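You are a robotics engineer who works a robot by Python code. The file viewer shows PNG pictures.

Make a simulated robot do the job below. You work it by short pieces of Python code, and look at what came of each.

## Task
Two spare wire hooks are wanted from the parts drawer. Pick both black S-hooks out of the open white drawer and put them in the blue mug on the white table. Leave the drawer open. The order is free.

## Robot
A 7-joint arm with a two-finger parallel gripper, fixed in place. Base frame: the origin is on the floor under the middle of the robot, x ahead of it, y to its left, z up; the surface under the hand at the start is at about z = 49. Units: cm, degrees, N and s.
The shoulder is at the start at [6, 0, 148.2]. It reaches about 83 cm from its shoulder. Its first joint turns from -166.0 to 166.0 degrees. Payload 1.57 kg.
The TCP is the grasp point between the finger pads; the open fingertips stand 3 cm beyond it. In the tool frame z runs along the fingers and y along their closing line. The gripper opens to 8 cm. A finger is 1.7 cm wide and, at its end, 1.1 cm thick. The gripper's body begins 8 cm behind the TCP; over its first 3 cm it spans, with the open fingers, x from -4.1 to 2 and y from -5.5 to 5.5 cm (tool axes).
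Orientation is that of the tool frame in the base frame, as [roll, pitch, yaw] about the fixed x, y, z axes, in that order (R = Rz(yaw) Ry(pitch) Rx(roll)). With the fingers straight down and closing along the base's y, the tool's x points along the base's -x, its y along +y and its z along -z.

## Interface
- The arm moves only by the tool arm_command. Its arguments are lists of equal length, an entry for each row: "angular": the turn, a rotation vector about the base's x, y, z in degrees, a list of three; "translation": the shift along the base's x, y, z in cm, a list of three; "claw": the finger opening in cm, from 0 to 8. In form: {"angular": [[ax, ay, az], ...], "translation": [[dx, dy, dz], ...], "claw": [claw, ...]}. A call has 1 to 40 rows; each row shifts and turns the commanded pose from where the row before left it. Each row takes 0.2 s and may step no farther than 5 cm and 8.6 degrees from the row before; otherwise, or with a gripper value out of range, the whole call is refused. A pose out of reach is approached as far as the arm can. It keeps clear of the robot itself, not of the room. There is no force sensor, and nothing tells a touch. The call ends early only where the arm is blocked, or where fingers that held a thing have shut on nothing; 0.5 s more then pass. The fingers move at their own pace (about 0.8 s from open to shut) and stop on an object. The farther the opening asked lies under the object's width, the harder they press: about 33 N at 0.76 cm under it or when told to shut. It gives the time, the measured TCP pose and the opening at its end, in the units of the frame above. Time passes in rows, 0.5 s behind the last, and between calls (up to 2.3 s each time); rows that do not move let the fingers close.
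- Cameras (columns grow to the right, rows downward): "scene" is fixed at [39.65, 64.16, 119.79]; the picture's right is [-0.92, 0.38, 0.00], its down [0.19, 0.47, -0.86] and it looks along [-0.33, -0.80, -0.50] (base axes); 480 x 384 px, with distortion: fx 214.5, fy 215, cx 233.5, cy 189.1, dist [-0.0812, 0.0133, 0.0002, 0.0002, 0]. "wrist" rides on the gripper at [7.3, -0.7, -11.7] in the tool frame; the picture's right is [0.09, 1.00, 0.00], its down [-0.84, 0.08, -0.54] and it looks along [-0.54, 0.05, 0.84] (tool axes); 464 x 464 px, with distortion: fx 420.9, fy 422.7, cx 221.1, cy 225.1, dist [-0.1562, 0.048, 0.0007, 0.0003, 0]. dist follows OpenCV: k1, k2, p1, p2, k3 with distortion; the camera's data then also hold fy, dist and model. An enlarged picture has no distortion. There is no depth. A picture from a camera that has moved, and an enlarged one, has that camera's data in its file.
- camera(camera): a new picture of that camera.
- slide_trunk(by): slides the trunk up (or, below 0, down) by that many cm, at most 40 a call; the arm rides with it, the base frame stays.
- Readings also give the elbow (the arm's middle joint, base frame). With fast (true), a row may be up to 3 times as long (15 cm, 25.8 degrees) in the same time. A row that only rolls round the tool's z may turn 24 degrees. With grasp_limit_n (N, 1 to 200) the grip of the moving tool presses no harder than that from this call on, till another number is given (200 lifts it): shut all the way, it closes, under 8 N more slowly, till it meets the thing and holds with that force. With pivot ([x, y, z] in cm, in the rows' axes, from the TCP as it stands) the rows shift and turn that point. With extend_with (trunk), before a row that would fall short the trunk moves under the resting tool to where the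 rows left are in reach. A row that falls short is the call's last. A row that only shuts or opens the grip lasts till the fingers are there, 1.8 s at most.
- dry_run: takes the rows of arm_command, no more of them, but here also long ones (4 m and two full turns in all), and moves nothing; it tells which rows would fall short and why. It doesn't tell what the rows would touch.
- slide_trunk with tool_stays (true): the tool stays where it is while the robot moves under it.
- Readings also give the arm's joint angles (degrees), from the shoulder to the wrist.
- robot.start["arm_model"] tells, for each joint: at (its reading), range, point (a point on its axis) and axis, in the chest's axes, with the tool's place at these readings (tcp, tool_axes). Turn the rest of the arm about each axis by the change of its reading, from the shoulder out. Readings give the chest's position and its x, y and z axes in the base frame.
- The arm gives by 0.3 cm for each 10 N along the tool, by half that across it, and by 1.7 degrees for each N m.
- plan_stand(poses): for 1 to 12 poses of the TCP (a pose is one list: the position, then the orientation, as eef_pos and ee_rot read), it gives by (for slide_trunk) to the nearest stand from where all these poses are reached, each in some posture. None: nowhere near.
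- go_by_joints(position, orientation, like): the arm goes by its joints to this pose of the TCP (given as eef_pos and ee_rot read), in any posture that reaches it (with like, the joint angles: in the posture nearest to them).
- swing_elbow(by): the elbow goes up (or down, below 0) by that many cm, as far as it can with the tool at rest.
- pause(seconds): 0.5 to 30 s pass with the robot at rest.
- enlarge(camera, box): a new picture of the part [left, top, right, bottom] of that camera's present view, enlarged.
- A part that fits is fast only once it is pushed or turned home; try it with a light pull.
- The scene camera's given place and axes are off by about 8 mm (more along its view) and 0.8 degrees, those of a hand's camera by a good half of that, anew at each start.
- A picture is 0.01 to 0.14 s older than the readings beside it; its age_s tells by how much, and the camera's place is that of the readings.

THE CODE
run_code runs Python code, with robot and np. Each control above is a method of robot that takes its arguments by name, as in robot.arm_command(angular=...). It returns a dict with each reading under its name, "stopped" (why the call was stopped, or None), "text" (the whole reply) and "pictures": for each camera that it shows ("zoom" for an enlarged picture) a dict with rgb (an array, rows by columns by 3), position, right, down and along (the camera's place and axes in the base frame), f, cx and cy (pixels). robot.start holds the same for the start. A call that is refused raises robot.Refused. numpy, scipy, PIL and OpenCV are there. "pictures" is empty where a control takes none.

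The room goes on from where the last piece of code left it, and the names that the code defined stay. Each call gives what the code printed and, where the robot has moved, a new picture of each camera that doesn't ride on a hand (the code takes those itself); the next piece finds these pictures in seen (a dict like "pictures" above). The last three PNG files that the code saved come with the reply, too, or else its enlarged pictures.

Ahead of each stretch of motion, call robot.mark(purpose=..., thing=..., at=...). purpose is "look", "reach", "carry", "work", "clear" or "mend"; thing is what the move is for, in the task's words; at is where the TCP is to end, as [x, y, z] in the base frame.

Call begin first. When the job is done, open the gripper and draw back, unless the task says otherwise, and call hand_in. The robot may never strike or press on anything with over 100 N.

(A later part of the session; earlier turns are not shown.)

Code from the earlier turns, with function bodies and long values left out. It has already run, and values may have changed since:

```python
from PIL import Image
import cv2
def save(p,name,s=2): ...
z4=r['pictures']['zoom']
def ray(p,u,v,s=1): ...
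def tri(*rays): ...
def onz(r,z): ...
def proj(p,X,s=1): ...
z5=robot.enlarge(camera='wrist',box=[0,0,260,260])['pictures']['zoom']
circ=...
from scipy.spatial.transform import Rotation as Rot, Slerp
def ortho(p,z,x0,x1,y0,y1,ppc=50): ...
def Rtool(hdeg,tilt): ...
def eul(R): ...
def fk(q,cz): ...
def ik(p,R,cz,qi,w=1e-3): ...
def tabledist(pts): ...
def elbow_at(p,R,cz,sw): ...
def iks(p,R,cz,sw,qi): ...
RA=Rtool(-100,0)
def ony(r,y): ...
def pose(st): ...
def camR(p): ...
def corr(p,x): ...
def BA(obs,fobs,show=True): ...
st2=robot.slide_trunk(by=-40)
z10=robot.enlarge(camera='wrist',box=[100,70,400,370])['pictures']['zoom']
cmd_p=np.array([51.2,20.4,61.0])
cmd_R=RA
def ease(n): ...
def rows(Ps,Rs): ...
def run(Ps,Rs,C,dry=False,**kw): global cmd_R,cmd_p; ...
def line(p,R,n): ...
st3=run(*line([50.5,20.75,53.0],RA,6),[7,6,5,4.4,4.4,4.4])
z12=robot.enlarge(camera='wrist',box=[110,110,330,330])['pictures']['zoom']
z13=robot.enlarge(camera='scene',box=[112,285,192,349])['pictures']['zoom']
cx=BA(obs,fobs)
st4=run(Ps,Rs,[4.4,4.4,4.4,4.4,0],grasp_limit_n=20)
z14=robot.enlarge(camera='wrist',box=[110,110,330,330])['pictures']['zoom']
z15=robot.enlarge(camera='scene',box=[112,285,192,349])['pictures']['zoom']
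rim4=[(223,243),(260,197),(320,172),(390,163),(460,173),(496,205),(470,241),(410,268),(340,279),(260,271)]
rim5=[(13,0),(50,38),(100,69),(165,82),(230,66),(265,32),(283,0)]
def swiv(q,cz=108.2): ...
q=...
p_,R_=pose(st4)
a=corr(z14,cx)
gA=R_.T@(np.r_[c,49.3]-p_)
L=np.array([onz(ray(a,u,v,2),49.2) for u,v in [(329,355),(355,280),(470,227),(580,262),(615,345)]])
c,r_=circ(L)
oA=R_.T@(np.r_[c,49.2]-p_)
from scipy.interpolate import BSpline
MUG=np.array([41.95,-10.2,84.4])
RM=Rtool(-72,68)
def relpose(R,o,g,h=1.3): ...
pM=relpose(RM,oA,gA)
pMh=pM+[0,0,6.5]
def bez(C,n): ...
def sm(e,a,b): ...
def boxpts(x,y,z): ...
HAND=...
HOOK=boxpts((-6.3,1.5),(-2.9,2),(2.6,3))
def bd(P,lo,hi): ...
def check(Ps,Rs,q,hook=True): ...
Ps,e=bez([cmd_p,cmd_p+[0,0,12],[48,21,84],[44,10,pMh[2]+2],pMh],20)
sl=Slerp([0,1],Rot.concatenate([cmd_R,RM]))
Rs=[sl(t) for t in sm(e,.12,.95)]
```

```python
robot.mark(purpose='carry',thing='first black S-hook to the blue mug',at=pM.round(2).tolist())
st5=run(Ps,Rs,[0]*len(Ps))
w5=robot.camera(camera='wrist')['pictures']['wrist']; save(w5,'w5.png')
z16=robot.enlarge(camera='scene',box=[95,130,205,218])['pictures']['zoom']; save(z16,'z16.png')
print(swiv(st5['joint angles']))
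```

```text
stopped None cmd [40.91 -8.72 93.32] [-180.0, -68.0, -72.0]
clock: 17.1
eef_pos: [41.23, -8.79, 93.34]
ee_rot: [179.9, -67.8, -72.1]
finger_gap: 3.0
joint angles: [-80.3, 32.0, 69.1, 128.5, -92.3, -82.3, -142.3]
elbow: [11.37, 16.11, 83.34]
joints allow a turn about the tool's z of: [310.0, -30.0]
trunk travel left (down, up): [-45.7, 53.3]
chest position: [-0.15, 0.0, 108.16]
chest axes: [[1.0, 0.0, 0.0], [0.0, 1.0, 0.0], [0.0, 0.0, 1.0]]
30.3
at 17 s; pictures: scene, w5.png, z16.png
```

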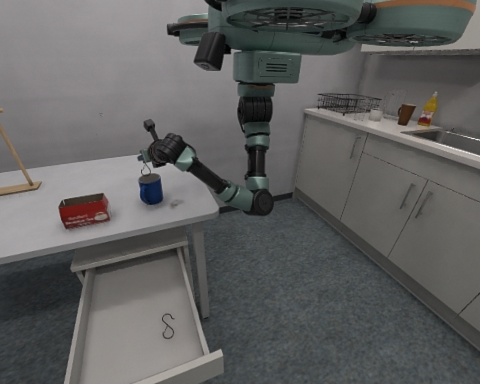

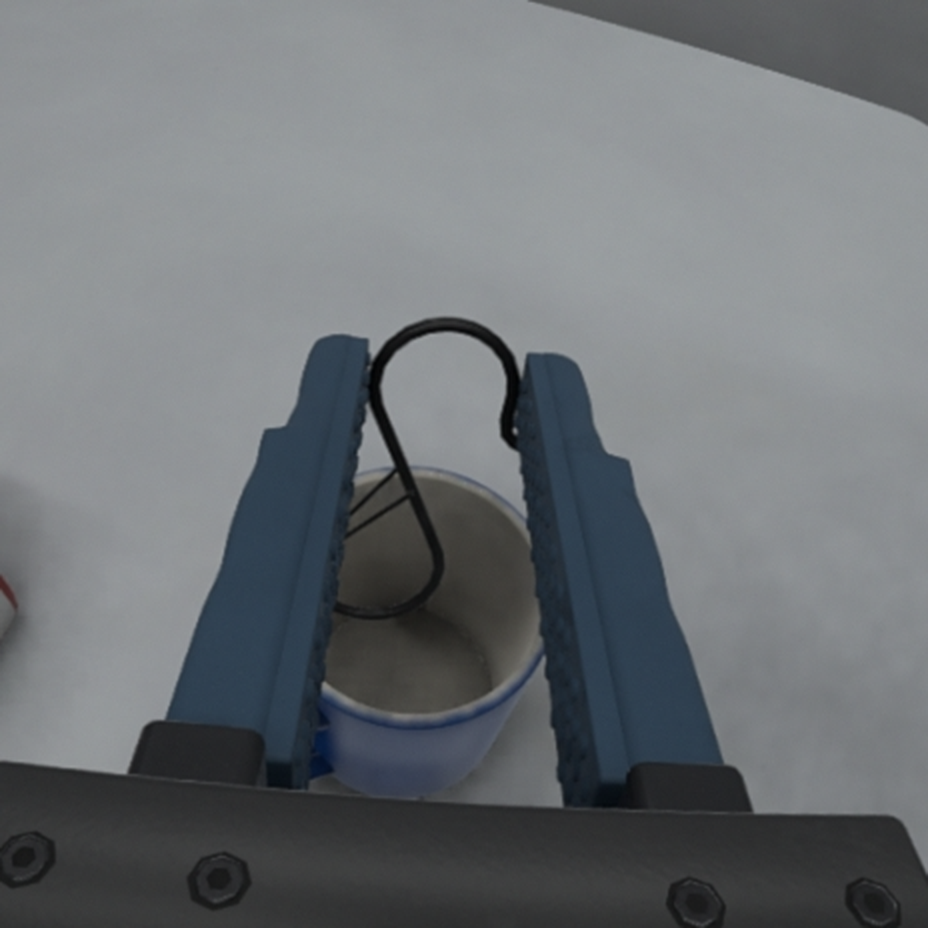

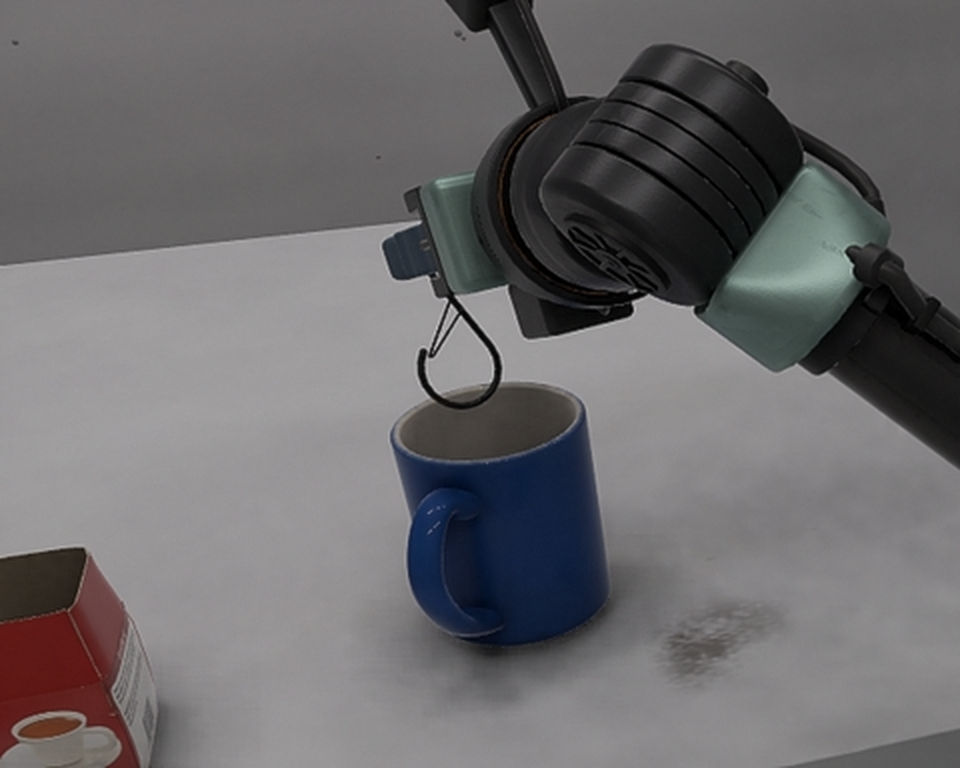

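```python
rimw=[(356,474),(385,467),(430,467),(480,481),(525,517),(543,660),(515,693),(470,719),(420,727),(370,721),(325,698)]
for zt in (84,84.4,84.8):
    print(zt,circ(np.array([onz(ray(corr(w5,cx),u,v,2),zt) for u,v in rimw])))
p_,R_=pose(st5);print('gated',p_+R_@gA,'open',p_+R_@oA)
print('gate root',tri(ray(corr(w5,cx),411,494,2),ray(corr(z16,cx),455,303,2)))
Ps,Rs=line(pM+[-.3,0,0],RM,5);check(Ps,Rs,st5['joint angles'])
```

```text
84 (array([ 41.89, -10.94]), np.float64(4.02))
84.4 (array([ 41.84, -10.75]), np.float64(3.94))
84.8 (array([ 41.79, -10.56]), np.float64(3.87))
gated [42.59131362 -9.20992469 88.04485236] open [ 41.92901062 -11.31841848  92.24611511]
gate root (array([ 42.14, -10.04,  90.05]), [0.12, 0.12])
[40.9 -8.7 92.6] table 10.5 box 12.5 mug 1.2 | q [ -82.   30.   71.  129.  -91.  -83. -141.] 28.9 arm 14.0 14.5
[40.8 -8.7 91. ] table 8.9 box 12.3 mug 0.0 | q [ -85.   27.   74.  128.  -90.  -84. -138.] 27.0 arm 12.9 13.9
[40.7 -8.7 89.1] table 6.9 box 12.2 mug 0.0 | q [ -89.   24.   78.  127.  -88.  -86. -134.] 24.6 arm 11.6 13.2
[40.6 -8.7 87.5] table 5.3 box 11.8 mug 0.0 | q [ -93.   21.   81.  126.  -86.  -87. -131.] 22.5 arm 10.6 12.8
[40.6 -8.7 86.8] table 4.7 box 11.8 mug 0.0 | q [ -95.   20.   83.  125.  -85.  -87. -130.] 21.6 arm 10.3 12.5
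at 17 s; pictures: none, as the robot has not moved
```

```python
pR=pM+[-.4,-.3,0.05]
robot.mark(purpose='carry',thing='first black S-hook into the blue mug',at=pR.round(2).tolist())
Ps,Rs=line(pR,RM,5)
st6=run(Ps+[pR]*2,Rs+[RM]*2,[0]*6+[4.4])
w6=robot.camera(camera='wrist')['pictures']['wrist']; save(w6,'w6.png')
z17=robot.enlarge(camera='scene',box=[95,130,205,218])['pictures']['zoom']; save(z17,'z17.png')
print(swiv(st6['joint angles']))
```

```text
stopped None cmd [40.51 -9.02 86.87] [180.0, -68.0, -72.0]
clock: 18.8
eef_pos: [40.54, -9.2, 86.83]
ee_rot: [179.9, -68.0, -72.2]
finger_gap: 4.43
joint angles: [-95.2, 20.1, 83.8, 125.8, -84.9, -87.0, -130.4]
elbow: [8.16, 10.6, 80.17]
joints allow a turn about the tool's z of: [300.0, -40.0]
trunk travel left (down, up): [-45.7, 53.3]
chest position: [-0.15, 0.0, 108.18]
chest axes: [[1.0, 0.0, 0.0], [0.0, 1.0, 0.0], [0.0, 0.0, 1.0]]
21.8
at 19 s; pictures: scene, w6.png, z17.png
```

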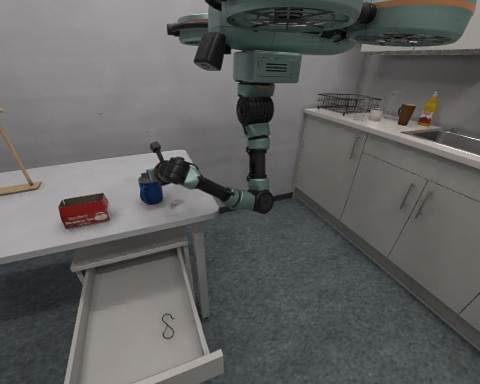

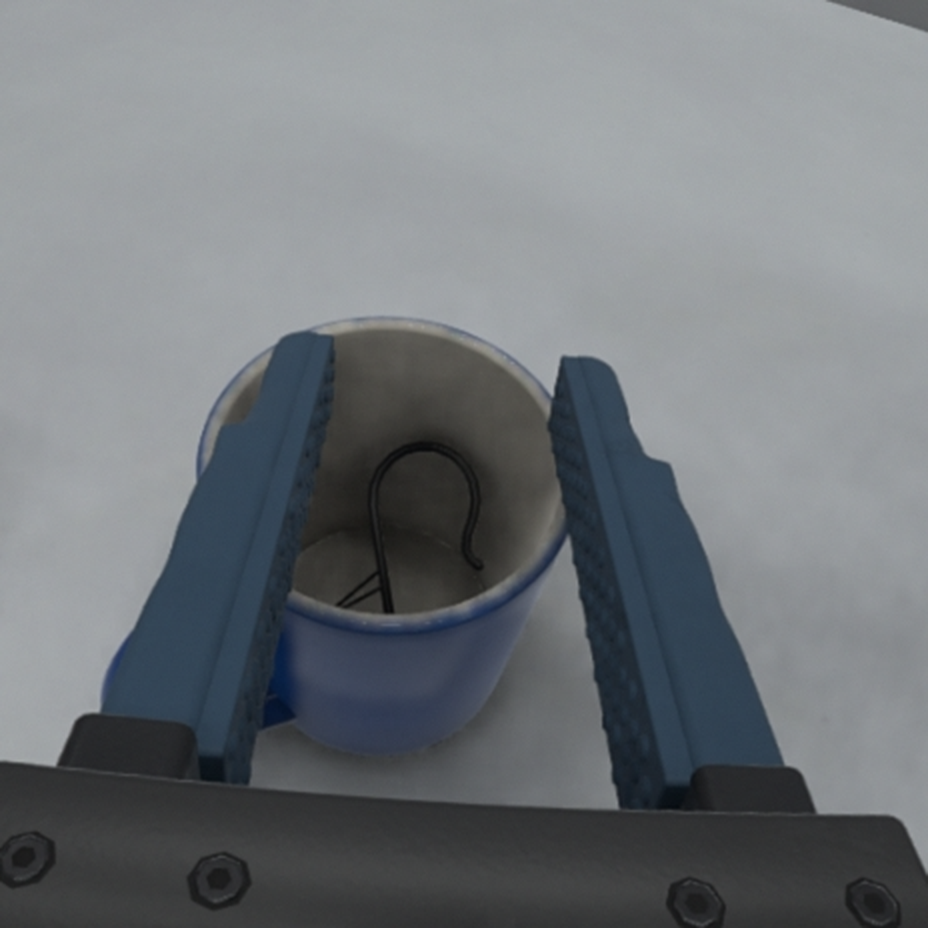

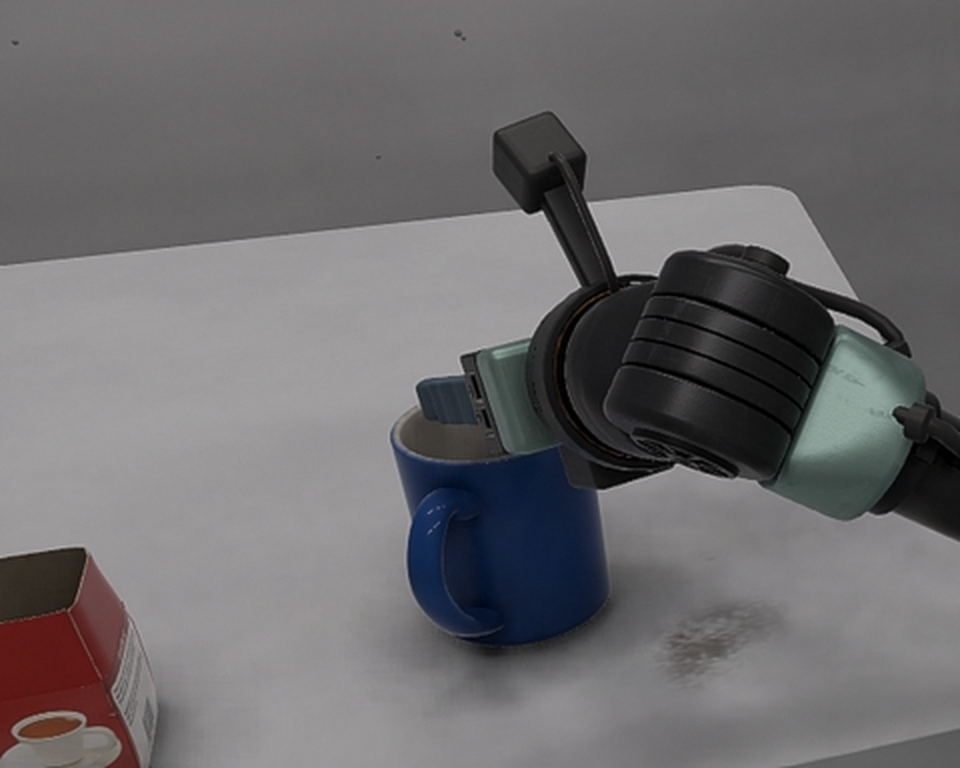

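```python
def cc(p,uvs,z): return circ(np.array([onz(ray(corr(p,cx),u,v,2),z) for u,v in uvs]))
print('B open scene',cc(z13,[(610,390),(622,352),(665,328),(695,336),(708,356),(617,413)],49.18))
print('A open scene',cc(z13,[(406,415),(420,375),(467,350),(495,358),(506,385)],49.18))
print('B gated scene',cc(z13,[(612,575),(625,602),(662,612),(705,589),(727,545)],49.3))
print('B open wrist',cc(z10,[(634,240),(655,190),(715,163),(755,177),(772,210),(640,270)],49.18))
print('A open wrist',cc(z10,[(346,178),(365,130),(418,108),(468,125),(487,170)],49.18))
print('A open z12',cc(z12,[(341,305),(375,222),(485,180),(580,213),(615,290)],49.18))
RB=Rtool(-79,0);pB=np.array([44.75,22.2,51.95]);pBh=pB+[0,0,1.3]
Ps,e=bez([cmd_p,cmd_p+[-.5,3,3.5],[42,11,90],[44.5,22.5,79],pBh+[0,0,11],pBh],19)
sl=Slerp([0,1],Rot.concatenate([cmd_R,RB]));Rs=[sl(t) for t in sm(e,.03,.88)]
check(Ps+[pB],Rs+[RB],st6['joint angles'],hook=False)
print(run(Ps+[pB],Rs+[RB],[4.4]*20,dry=True)['text'])
```

```text
B open scene (array([44.7 , 22.14]), np.float64(1.44))
A open scene (array([50.42, 20.59]), np.float64(1.41))
B gated scene (array([44.97, 27.2 ]), np.float64(1.59))
B open wrist (array([44.82, 22.19]), np.float64(1.4))
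A open wrist (array([50.48, 20.62]), np.float64(1.39))
A open z12 (array([50.42, 20.77]), np.float64(1.4))
[40.5 -8.7 87.2] table 10.0 box 12.0 mug 0.7 | q [ -95.   21.   83.  126.  -86.  -87. -131.] 22.5 arm 10.6 10.5
[40.4 -7.5 88.1] table 10.9 box 12.1 mug 1.6 | q [ -93.   23.   80.  126.  -88.  -87. -132.] 24.4 arm 11.8 11.1
[40.4 -5.2 89. ] table 11.7 box 12.3 mug 2.4 | q [ -91.   28.   75.  125.  -92.  -88. -133.] 28.4 arm 14.1 12.2
[40.6 -1.8 89.6] table 12.1 box 12.2 mug 2.8 | q [ -89.   34.   71.  122.  -96.  -90. -132.] 32.9 arm 17.2 13.6
[41.1  2.2 89.5] table 11.8 box 12.0 mug 3.4 | q [ -88.   40.   67.  117.  -98.  -93. -130.] 37.1 arm 20.3 14.8
[41.6  6.1 88.9] table 11.1 box 12.5 mug 6.3 | q [ -87.   46.   65.  112.  -99.  -96. -126.] 41.0 arm 22.9 15.8
[42.1  9.9 87.8] table 9.9 box 13.8 mug 9.5 | q [ -86.   50.   65.  107.  -97.  -99. -122.] 44.5 arm 25.0 17.3
[42.7 13.4 86.1] table 9.7 box 15.9 mug 13.0 | q [ -85.   54.   66.  101.  -94. -100. -117.] 48.1 arm 26.3 19.6
[43.3 16.5 83.7] table 9.8 box 18.3 mug 16.3 | q [ -84.   57.   68.   96.  -89. -101. -113.] 51.5 arm 27.0 20.5
[43.8 19.  80.6] table 10.5 box 20.4 mug 19.0 | q [ -83.   58.   71.   93.  -83.  -99. -109.] 54.7 arm 26.2 20.0
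[44.2 20.6 77. ] table 11.9 box 19.2 mug 17.9 | q [ -82.   59.   75.   90.  -77.  -97. -106.] 57.6 arm 24.4 17.9
[44.4 21.5 73.1] table 13.2 box 17.1 mug 16.3 | q [ -81.   58.   80.   88.  -70.  -93. -105.] 60.1 arm 21.9 14.4
[44.6 21.9 69.2] table 9.1 box 15.9 mug 15.4 | q [ -79.   57.   84.   85.  -64.  -90. -105.] 62.1 arm 19.4 13.0
[44.7 22.1 65.2] table 6.0 box 15.1 mug 14.7 | q [ -77.   55.   88.   81.  -59.  -86. -105.] 63.8 arm 17.2 11.6
[44.7 22.2 61.2] table 5.1 box 14.5 mug 14.1 | q [ -75.   53.   90.   76.  -54.  -81. -105.] 65.1 arm 15.8 10.1
[44.7 22.2 57.7] table 5.0 box 14.6 mug 14.2 | q [ -72.   51.   91.   70.  -53.  -76. -104.] 65.7 arm 15.7 9.3
[44.7 22.2 55.2] table 5.3 box 15.2 mug 14.8 | q [ -70.   49.   91.   64.  -52.  -73. -102.] 66.2 arm 15.7 8.8
[44.7 22.2 53.7] table 6.0 box 15.7 mug 15.4 | q [ -68.   48.   91.   60.  -53.  -70. -101.] 66.5 arm 15.7 8.5
[44.8 22.2 53.2] table 6.3 box 15.9 mug 15.6 | q [ -67.   48.   91.   59.  -53.  -69. -100.] 66.7 arm 15.7 8.5
[44.8 22.2 52. ] table 7.1 box 16.5 mug 16.2 | q [-65.  47.  90.  55. -53. -67. -99.] 67.1 arm 15.5 8.3
max step 3.98 6.68
every row is in reach
at 19 s; pictures: scene
```

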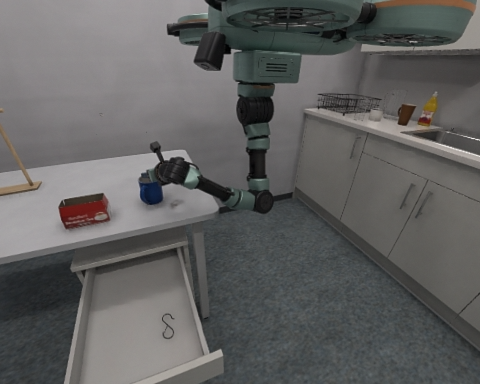

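```python
robot.mark(purpose='reach',thing='second black S-hook',at=pB.tolist())
st7=run(Ps,Rs,[4.4]*len(Ps))
z18=robot.enlarge(camera='wrist',box=[110,110,330,330])['pictures']['zoom']; save(z18,'z18.png')
z19=robot.enlarge(camera='scene',box=[125,285,205,349])['pictures']['zoom']; save(z19,'z19.png')
im=ortho(corr(z18,cx),49.18,40,50,19,30,80)
p_,R_=pose(st7)
for sy in (1,-1):
    pts=np.array([p_+R_@[sx*.85,sy*(2.2+o),3] for sx,o in [(1,0),(1,1.1),(-1,1.1),(-1,0)]])
    cv2.polylines(im,[np.int32(np.c_[(pts[:,1]-19)*80,(pts[:,0]-40)*80])],True,(255,0,0),2)
Image.fromarray(im).save('o4.png')
```

```text
stopped None cmd [44.75 22.2  53.25] [180.0, 0.0, -79.0]
clock: 23.0
eef_pos: [44.62, 22.25, 53.12]
ee_rot: [-179.8, -0.2, -79.3]
finger_gap: 4.43
joint angles: [-67.5, 47.3, 89.9, 58.8, -51.9, -69.4, -99.3]
elbow: [17.18, 19.25, 87.7]
joints allow a turn about the tool's z of: [280.0, -80.0]
trunk travel left (down, up): [-45.7, 53.3]
chest position: [-0.15, 0.0, 108.21]
chest axes: [[1.0, 0.0, 0.0], [0.0, 1.0, 0.0], [0.0, 0.0, 1.0]]
at 23 s; pictures: scene, z18.png, z19.png, o4.png
```

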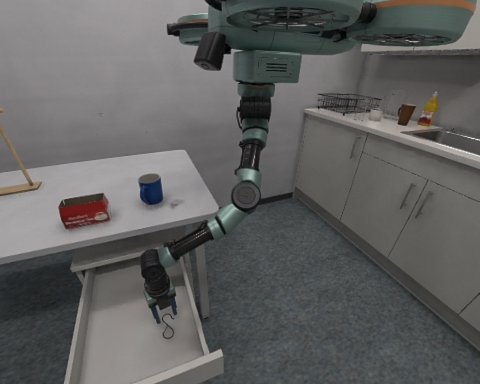

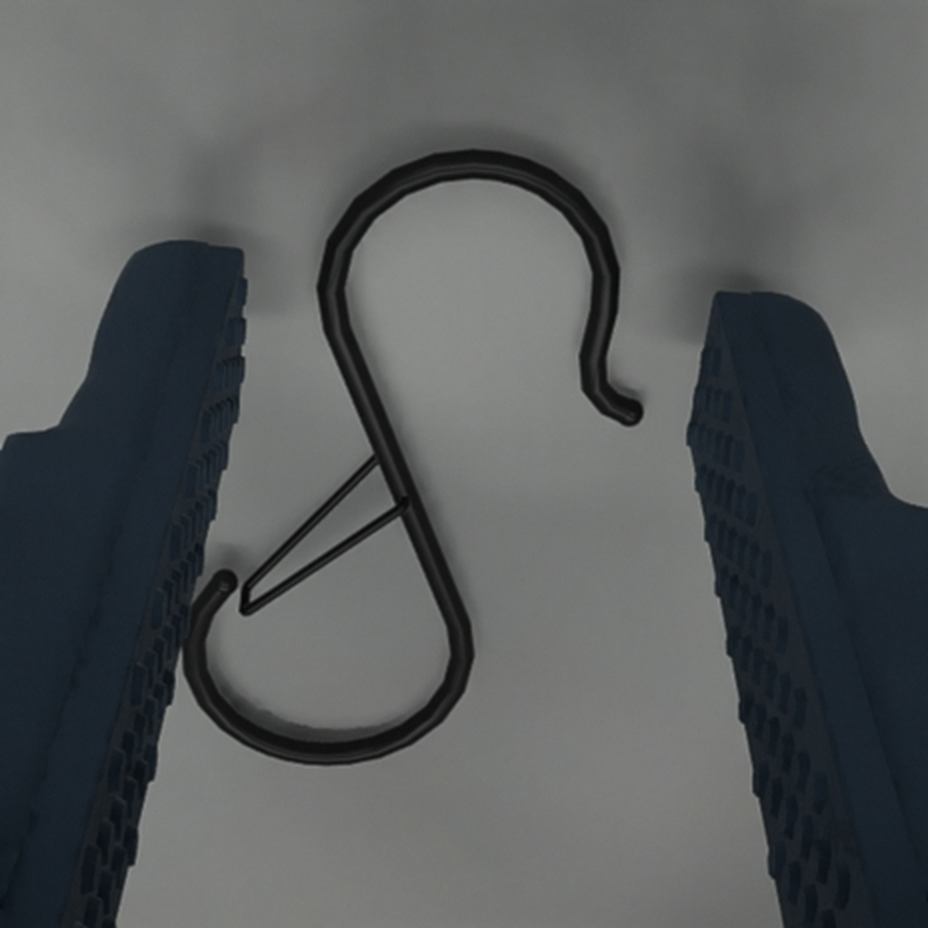

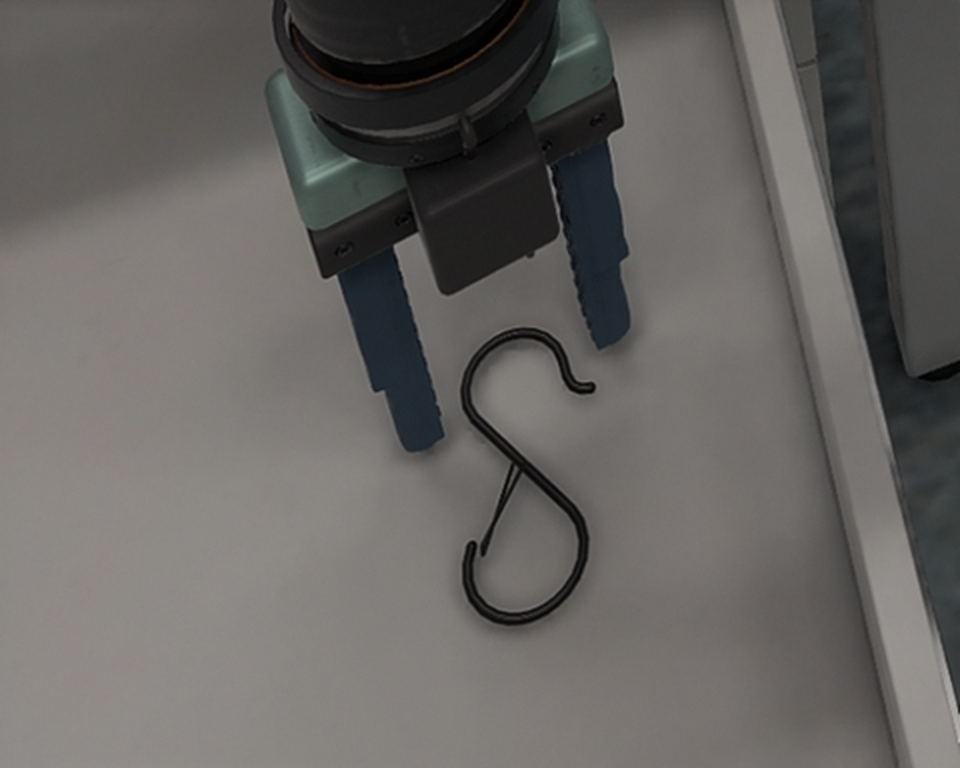

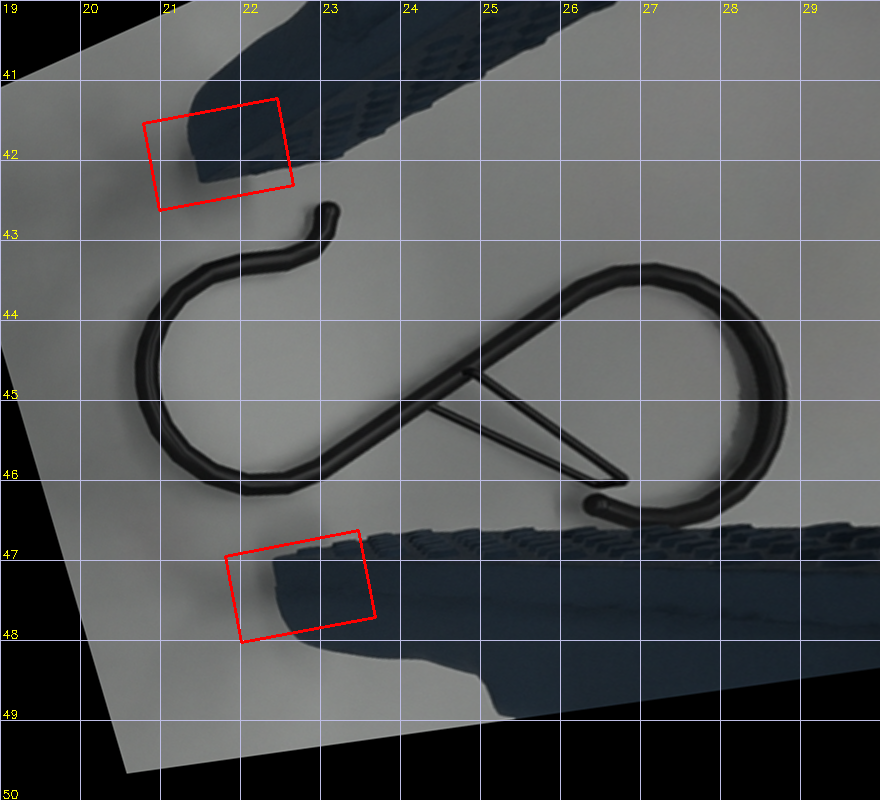

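```python
a,b=corr(z18,cx),corr(z19,cx)
tip=tri(ray(a,687,437,2),ray(b,599,350,2));ho=tri(ray(a,629,411,2),ray(b,590,387,2));print(tip,ho)
dz=float(np.clip(tip[0][2]-ho[0][2]+0.14,1.15,1.3));print(dz)
pB=np.array([44.78,22.15,53.25-dz])
robot.mark(purpose='reach',thing='second black S-hook',at=pB.tolist())
Ps,Rs=line(pB,RB,3)
st8=run(Ps+[pB]*2,Rs+[RB]*2,[4.4,4.4,4.4,4.4,0],grasp_limit_n=20)
z20=robot.enlarge(camera='wrist',box=[110,110,330,330])['pictures']['zoom']; save(z20,'z20.png')
z21=robot.enlarge(camera='scene',box=[125,285,205,349])['pictures']['zoom']; save(z21,'z21.png')
```

```text
(array([42.22, 22.7 , 50.1 ]), [0.03, 0.03]) (array([42.64, 23.1 , 49.11]), [0.01, 0.01])
1.15
stopped None cmd [44.78 22.15 52.1 ] [180.0, 0.0, -79.0]
clock: 24.6
eef_pos: [44.75, 22.16, 52.12]
ee_rot: [-179.9, -0.2, -79.1]
finger_gap: 3.01
joint angles: [-65.7, 46.7, 89.2, 55.8, -52.0, -67.7, -98.3]
elbow: [17.75, 18.41, 87.65]
joints allow a turn about the tool's z of: [280.0, -80.0]
trunk travel left (down, up): [-45.7, 53.3]
chest position: [-0.15, 0.0, 108.21]
chest axes: [[1.0, 0.0, 0.0], [0.0, 1.0, 0.0], [0.0, 0.0, 1.0]]
at 25 s; pictures: scene, z20.png, z21.png
```

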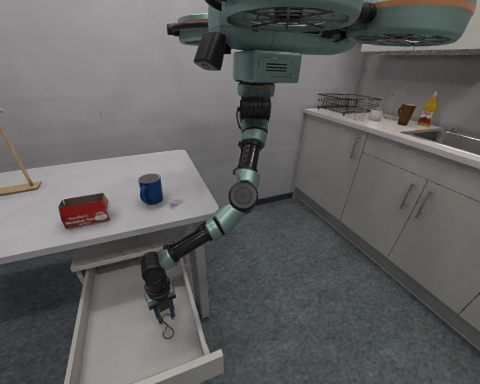

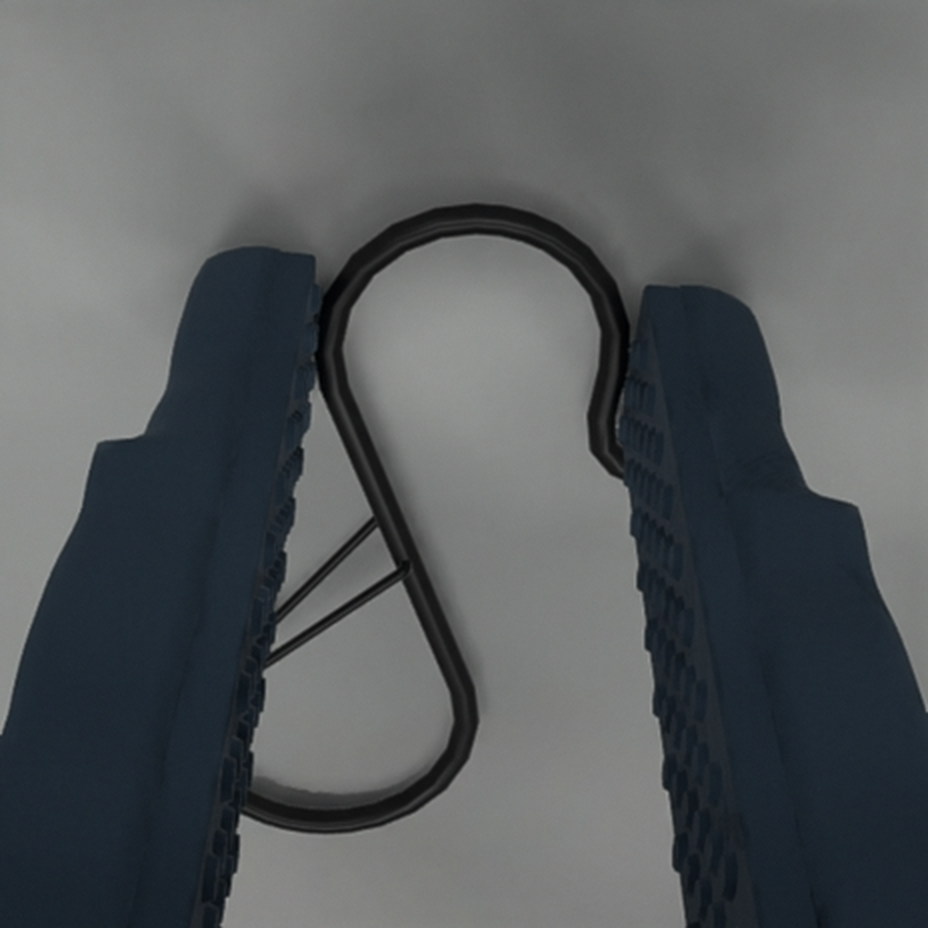

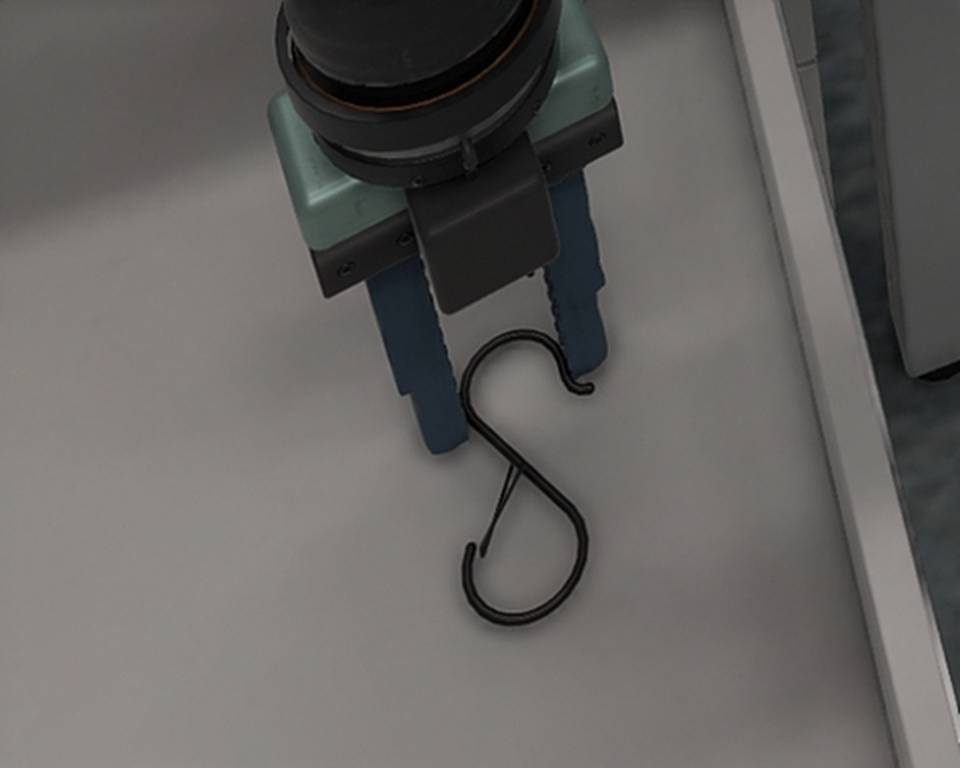

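```python
top=pR+[0,0,6.6]
Ps,e=bez([cmd_p,cmd_p+[0,0,12],[44.5,22,84],[43,10,top[2]+2],top+[0,0,.8]],20)
sl=Slerp([0,1],Rot.concatenate([cmd_R,RM]));Rs=[sl(t) for t in sm(e,.12,.95)]
# blend the descent into the last two rows of the carry
d=ease(6)*7.4
Ps=Ps+[Ps[-1]]*4;Rs=Rs+[RM]*4
for i in range(6): Ps[18+i]=Ps[18+i]-[0,0,d[i]]
check(Ps,Rs,st8['joint angles'])
th=np.linspace(0,2*np.pi,60);rim=np.c_[41.85+3.72*np.cos(th),-10.55+3.72*np.sin(th),np.full(60,84.4)]
loop=gA+np.c_[1.6*np.cos(th),1.6*np.sin(th),0*th]
print([round(float(np.linalg.norm((p+R.apply(loop))[:,None]-rim[None],axis=2).min()),1) for p,R in zip(Ps[14:],Rs[14:])],Ps[-1],pR)
print(run(Ps,Rs,[0]*len(Ps),dry=True)['text'])
```

```text
[44.8 22.1 52.6] table 6.6 box 16.1 mug 15.8 | q [-66.  47.  89.  57. -52. -69. -99.] 65.5 arm 15.5 15.5
[44.8 22.1 54.1] table 5.8 box 15.5 mug 15.2 | q [ -68.   48.   90.   61.  -51.  -71. -100.] 65.0 arm 15.7 15.7
[44.8 22.1 56.6] table 5.0 box 14.7 mug 14.4 | q [ -71.   49.   90.   67.  -51.  -75. -102.] 64.5 arm 15.6 15.6
[44.8 22.1 60.1] table 5.0 box 14.3 mug 14.0 | q [ -74.   51.   90.   74.  -52.  -80. -105.] 63.9 arm 15.7 15.7
[44.7 22.  64. ] table 5.5 box 14.9 mug 14.5 | q [ -77.   53.   87.   80.  -57.  -85. -105.] 62.6 arm 16.7 16.7
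[44.7 21.8 68. ] table 8.0 box 15.6 mug 15.1 | q [ -79.   55.   84.   84.  -62.  -89. -105.] 61.1 arm 18.6 18.6
[44.6 21.4 71.9] table 11.9 box 16.4 mug 15.8 | q [ -80.   56.   80.   87.  -68.  -93. -105.] 59.3 arm 21.0 21.0
[44.5 20.8 75.9] table 12.0 box 18.3 mug 17.2 | q [ -81.   58.   75.   89.  -74.  -96. -105.] 57.2 arm 23.6 23.6
[44.3 19.8 79.7] table 11.1 box 20.7 mug 19.5 | q [ -82.   59.   71.   90.  -81.  -99. -107.] 54.9 arm 26.0 26.0
[44.1 18.4 83.4] table 11.1 box 19.3 mug 18.2 | q [ -82.   59.   67.   92.  -87. -101. -110.] 52.4 arm 27.2 28.1
[43.8 16.4 86.9] table 12.1 box 17.6 mug 16.0 | q [ -82.   58.   63.   95.  -94. -102. -114.] 49.7 arm 27.2 29.5
[43.5 13.7 89.7] table 12.5 box 16.2 mug 13.6 | q [ -82.   57.   61.   99.  -99. -101. -119.] 47.0 arm 26.8 30.0
[43.  10.3 91.8] table 11.3 box 15.0 mug 11.4 | q [ -82.   54.   60.  104. -103.  -99. -125.] 44.2 arm 25.8 29.6
[42.6  6.6 93.2] table 11.1 box 14.0 mug 9.2 | q [ -83.   50.   59.  110. -104.  -96. -130.] 41.3 arm 24.3 28.4
[42.1  2.8 94. ] table 11.8 box 13.0 mug 6.3 | q [ -83.   45.   61.  116. -104.  -92. -134.] 38.5 arm 22.3 26.8
[41.5 -1.1 94.4] table 12.2 box 12.4 mug 3.2 | q [ -83.   40.   63.  121. -102.  -88. -137.] 35.5 arm 19.9 25.3
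[41.1 -4.6 94.4] table 12.3 box 12.7 mug 3.0 | q [ -83.   36.   66.  126.  -99.  -85. -140.] 33.0 arm 17.6 24.1
[40.8 -7.1 94.4] table 12.2 box 13.0 mug 2.9 | q [ -82.   34.   68.  128.  -96.  -83. -142.] 31.7 arm 16.2 23.7
[40.6 -8.5 93.8] table 11.6 box 13.0 mug 2.3 | q [ -82.   32.   70.  130.  -93.  -82. -143.] 30.7 arm 15.1 23.1
[40.5 -9.  92.4] table 10.2 box 12.8 mug 0.9 | q [ -84.   30.   73.  130.  -91.  -83. -141.] 29.1 arm 13.9 21.7
[40.5 -9.  90.6] table 8.4 box 12.6 mug 0.0 | q [ -87.   27.   76.  129.  -89.  -84. -138.] 27.2 arm 12.7 19.9
[40.5 -9.  88.8] table 6.6 box 12.3 mug 0.0 | q [ -91.   24.   80.  127.  -87.  -85. -134.] 25.2 arm 11.6 18.1
[40.5 -9.  87.4] table 5.3 box 12.0 mug 0.0 | q [ -94.   22.   83.  126.  -86.  -86. -132.] 23.7 arm 10.9 16.7
[40.5 -9.  86.9] table 4.7 box 11.9 mug 0.0 | q [ -96.   21.   85.  126.  -86.  -86. -130.] 23.1 arm 10.6 16.2
[10.3, 6.8, 4.0, 3.2, 3.0, 2.2, 1.5, 1.7, 2.4, 2.7] [40.50944348 -9.01935791 86.87381978] [40.50944348 -9.01935791 86.87381978]
max step 3.98 6.42
every row is in reach
at 25 s; pictures: scene
```

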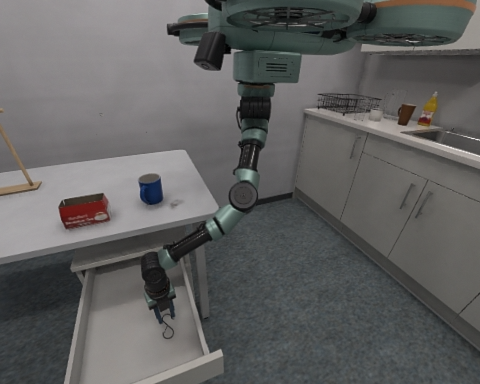

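```python
robot.mark(purpose='carry',thing='second black S-hook into the blue mug',at=pR.round(2).tolist())
st9=run(Ps,Rs,[0]*len(Ps))
w9=robot.camera(camera='wrist')['pictures']['wrist']; save(w9,'w9.png')
z22=robot.enlarge(camera='scene',box=[95,130,205,218])['pictures']['zoom']; save(z22,'z22.png')
```

```text
stopped stopped in row 6: the held thing left the tool; the commanded pose is now the measured one cmd [40.51 -9.02 86.87] [180.0, -68.0, -72.0]
clock: 26.8
eef_pos: [44.52, 21.52, 67.29]
ee_rot: [-179.7, -7.2, -78.4]
finger_gap: 0.0
joint angles: [-78.9, 54.5, 84.8, 83.9, -61.1, -88.5, -104.7]
elbow: [13.9, 23.56, 90.86]
joints allow a turn about the tool's z of: [280.0, -80.0]
trunk travel left (down, up): [-45.7, 53.3]
chest position: [-0.15, 0.0, 108.22]
chest axes: [[1.0, 0.0, 0.0], [0.0, 1.0, 0.0], [0.0, 0.0, 1.0]]
stopped in row 6: the held thing left the tool; the commanded pose is now the measured one
at 27 s; pictures: scene, w9.png, z22.png
```

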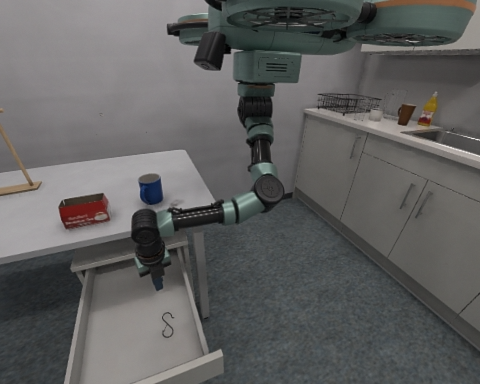

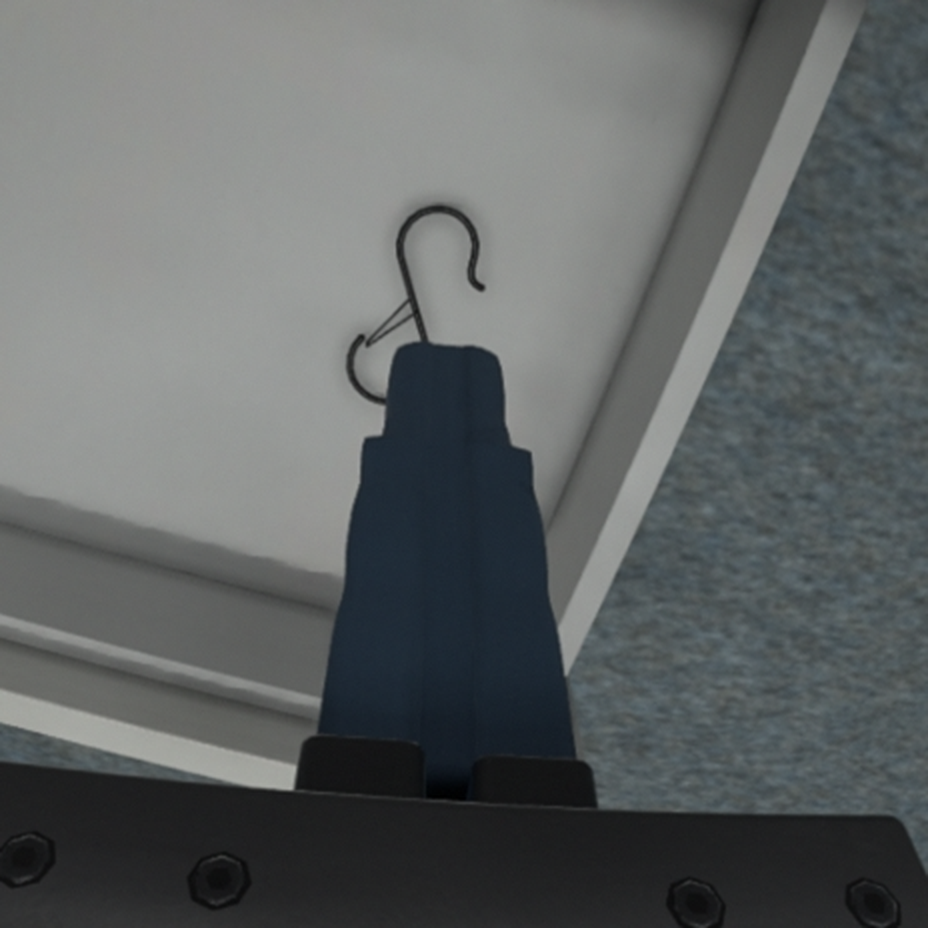

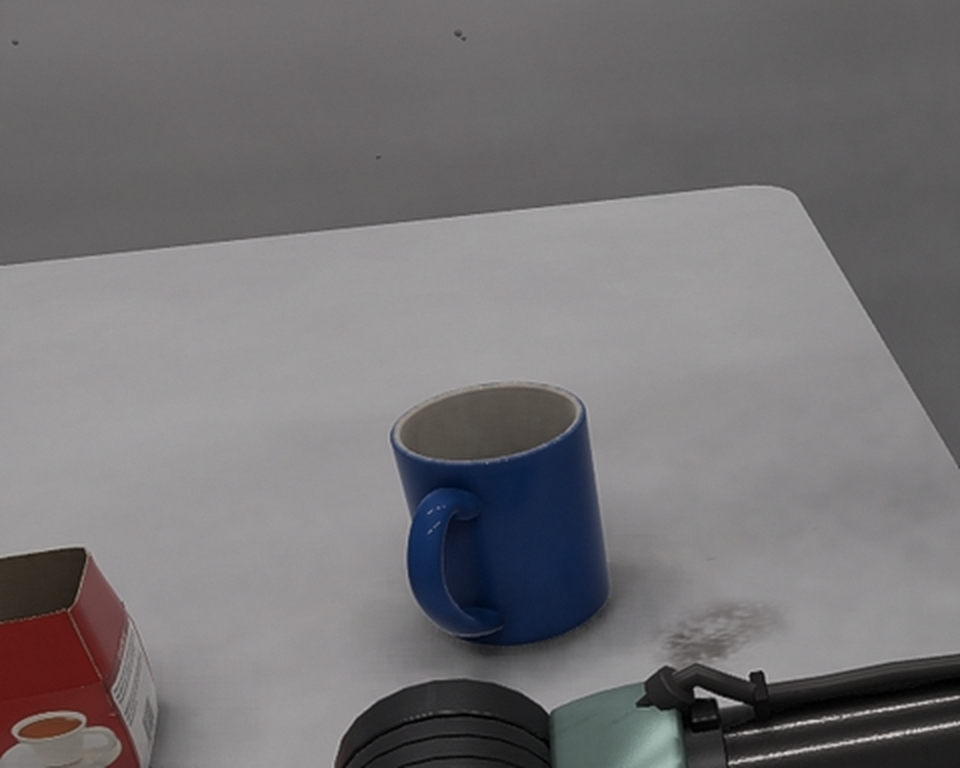

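```python
cmd_p=np.array(st9['eef_pos']);cmd_R=Rot.from_euler('xyz',st9['ee_rot'],degrees=True)
z23=robot.enlarge(camera='scene',box=[125,285,205,349])['pictures']['zoom']; save(z23,'z23.png')
z24=robot.enlarge(camera='wrist',box=[150,90,270,210])['pictures']['zoom']; save(z24,'z24.png')
Image.fromarray(np.concatenate([ortho(corr(z23,cx),49.18,41,49,18,30,70),ortho(corr(z24,cx),49.18,41,49,18,30,70)],0)).save('o5.png')
for s in (st3,st4,st7,st8,st9):
    p,R,_=fk(np.array(s['joint angles']),s['chest position'][2]);print((p+[s['chest position'][0],s['chest position'][1],0]).round(2),s['eef_pos'],eul(Rot.from_matrix(R)),s['ee_rot'])
```

```text
[50.35 20.7  53.03] [50.43, 20.73, 53.07] [-179.88, -0.28, -99.8] [-179.7, -0.3, -99.8]
[50.52 20.68 52.03] [50.68, 20.69, 52.04] [-179.87, 0.12, -99.85] [-180.0, 0.2, -99.7]
[44.49 22.26 53.11] [44.62, 22.25, 53.12] [-179.93, -0.21, -79.07] [-179.8, -0.2, -79.3]
[44.61 22.15 52.12] [44.75, 22.16, 52.12] [-179.88, -0.21, -79.16] [-179.9, -0.2, -79.1]
[44.34 21.61 67.28] [44.52, 21.52, 67.29] [-179.66, -7.24, -78.39] [-179.7, -7.2, -78.4]
at 27 s; pictures: z23.png, z24.png, o5.png
```

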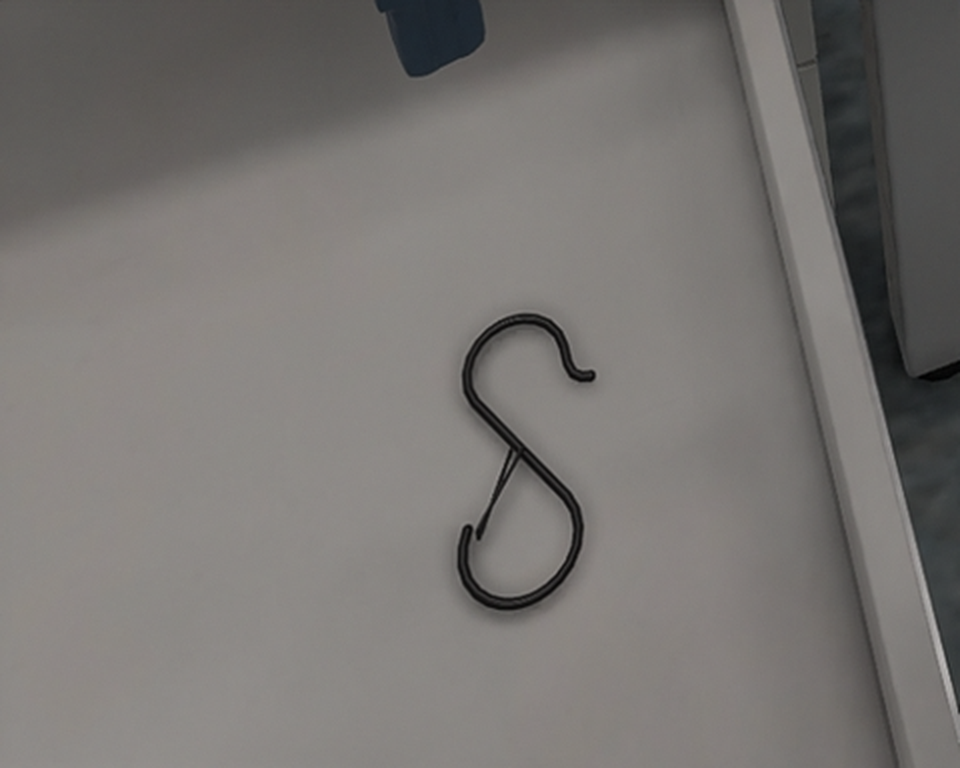

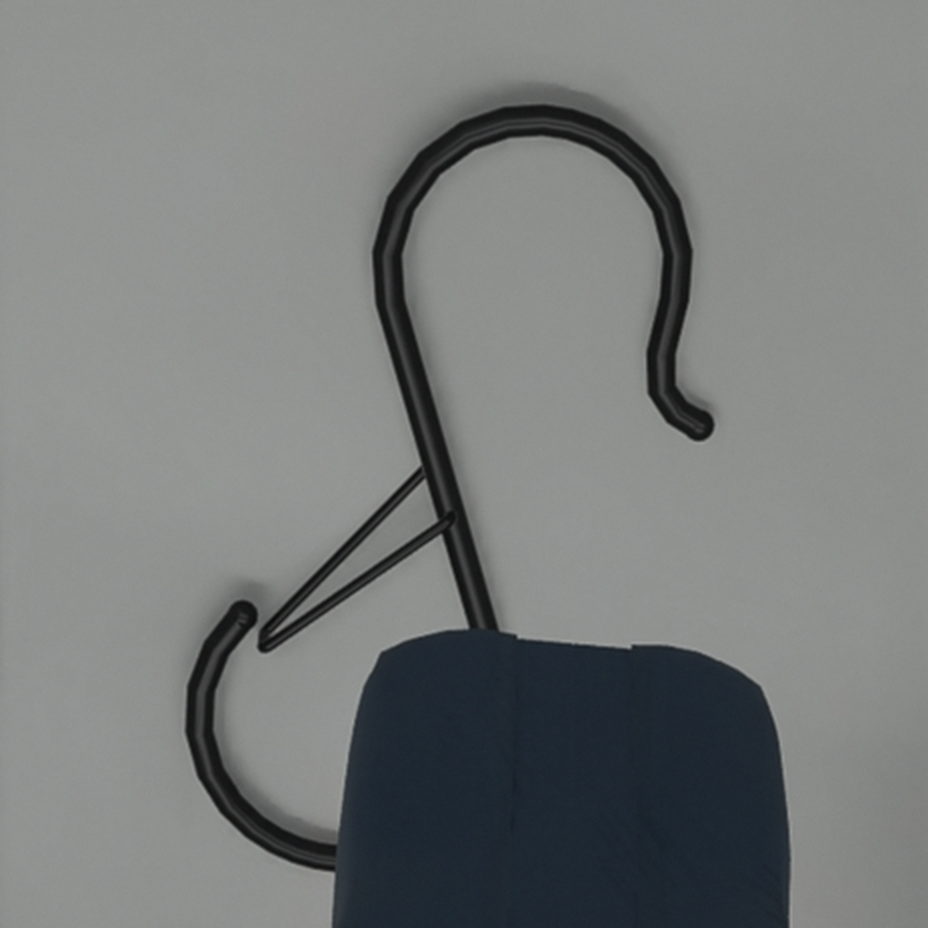

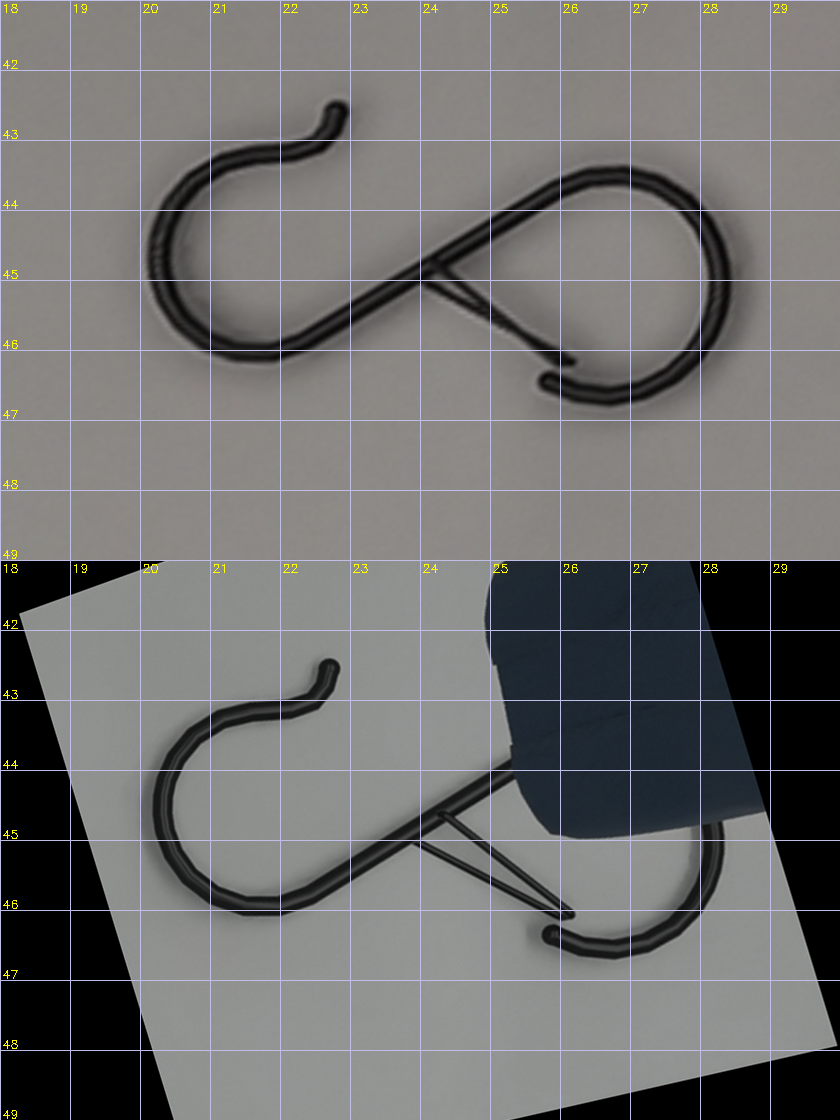

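```python
RB=Rtool(-81,0);pB=np.array([44.68,21.7,51.9])
robot.mark(purpose='mend',thing='second black S-hook',at=pB.tolist())
Ps,Rs=line(pB+[0,0,.5],RB,7)
Ps[-1]=pB+[0,0,.4];Ps+=[pB+[0,0,.1],pB];Rs+=[RB]*2
st10=run(Ps,Rs,[4.4]*9)
z25=robot.enlarge(camera='wrist',box=[110,110,330,330])['pictures']['zoom']; save(z25,'z25.png')
z26=robot.enlarge(camera='scene',box=[125,285,205,349])['pictures']['zoom']; save(z26,'z26.png')
print(fk(np.array(st10['joint angles']),st10['chest position'][2])[0])
```

```text
stopped None cmd [44.68 21.7  51.9 ] [180.0, 0.0, -81.0]
clock: 28.8
eef_pos: [44.38, 21.84, 52.03]
ee_rot: [-179.9, -0.1, -81.0]
finger_gap: 4.35
joint angles: [-66.3, 46.2, 89.5, 56.6, -51.2, -68.0, -96.9]
elbow: [17.72, 18.71, 87.5]
joints allow a turn about the tool's z of: [270.0, -80.0]
trunk travel left (down, up): [-45.7, 53.3]
chest position: [-0.04, -0.03, 108.33]
chest axes: [[1.0, 0.0, 0.0007], [0.0, 1.0, 0.0003], [-0.0007, -0.0003, 1.0]]
[44.43569032 21.93142893 52.05482878]
at 29 s; pictures: scene, z25.png, z26.png
```

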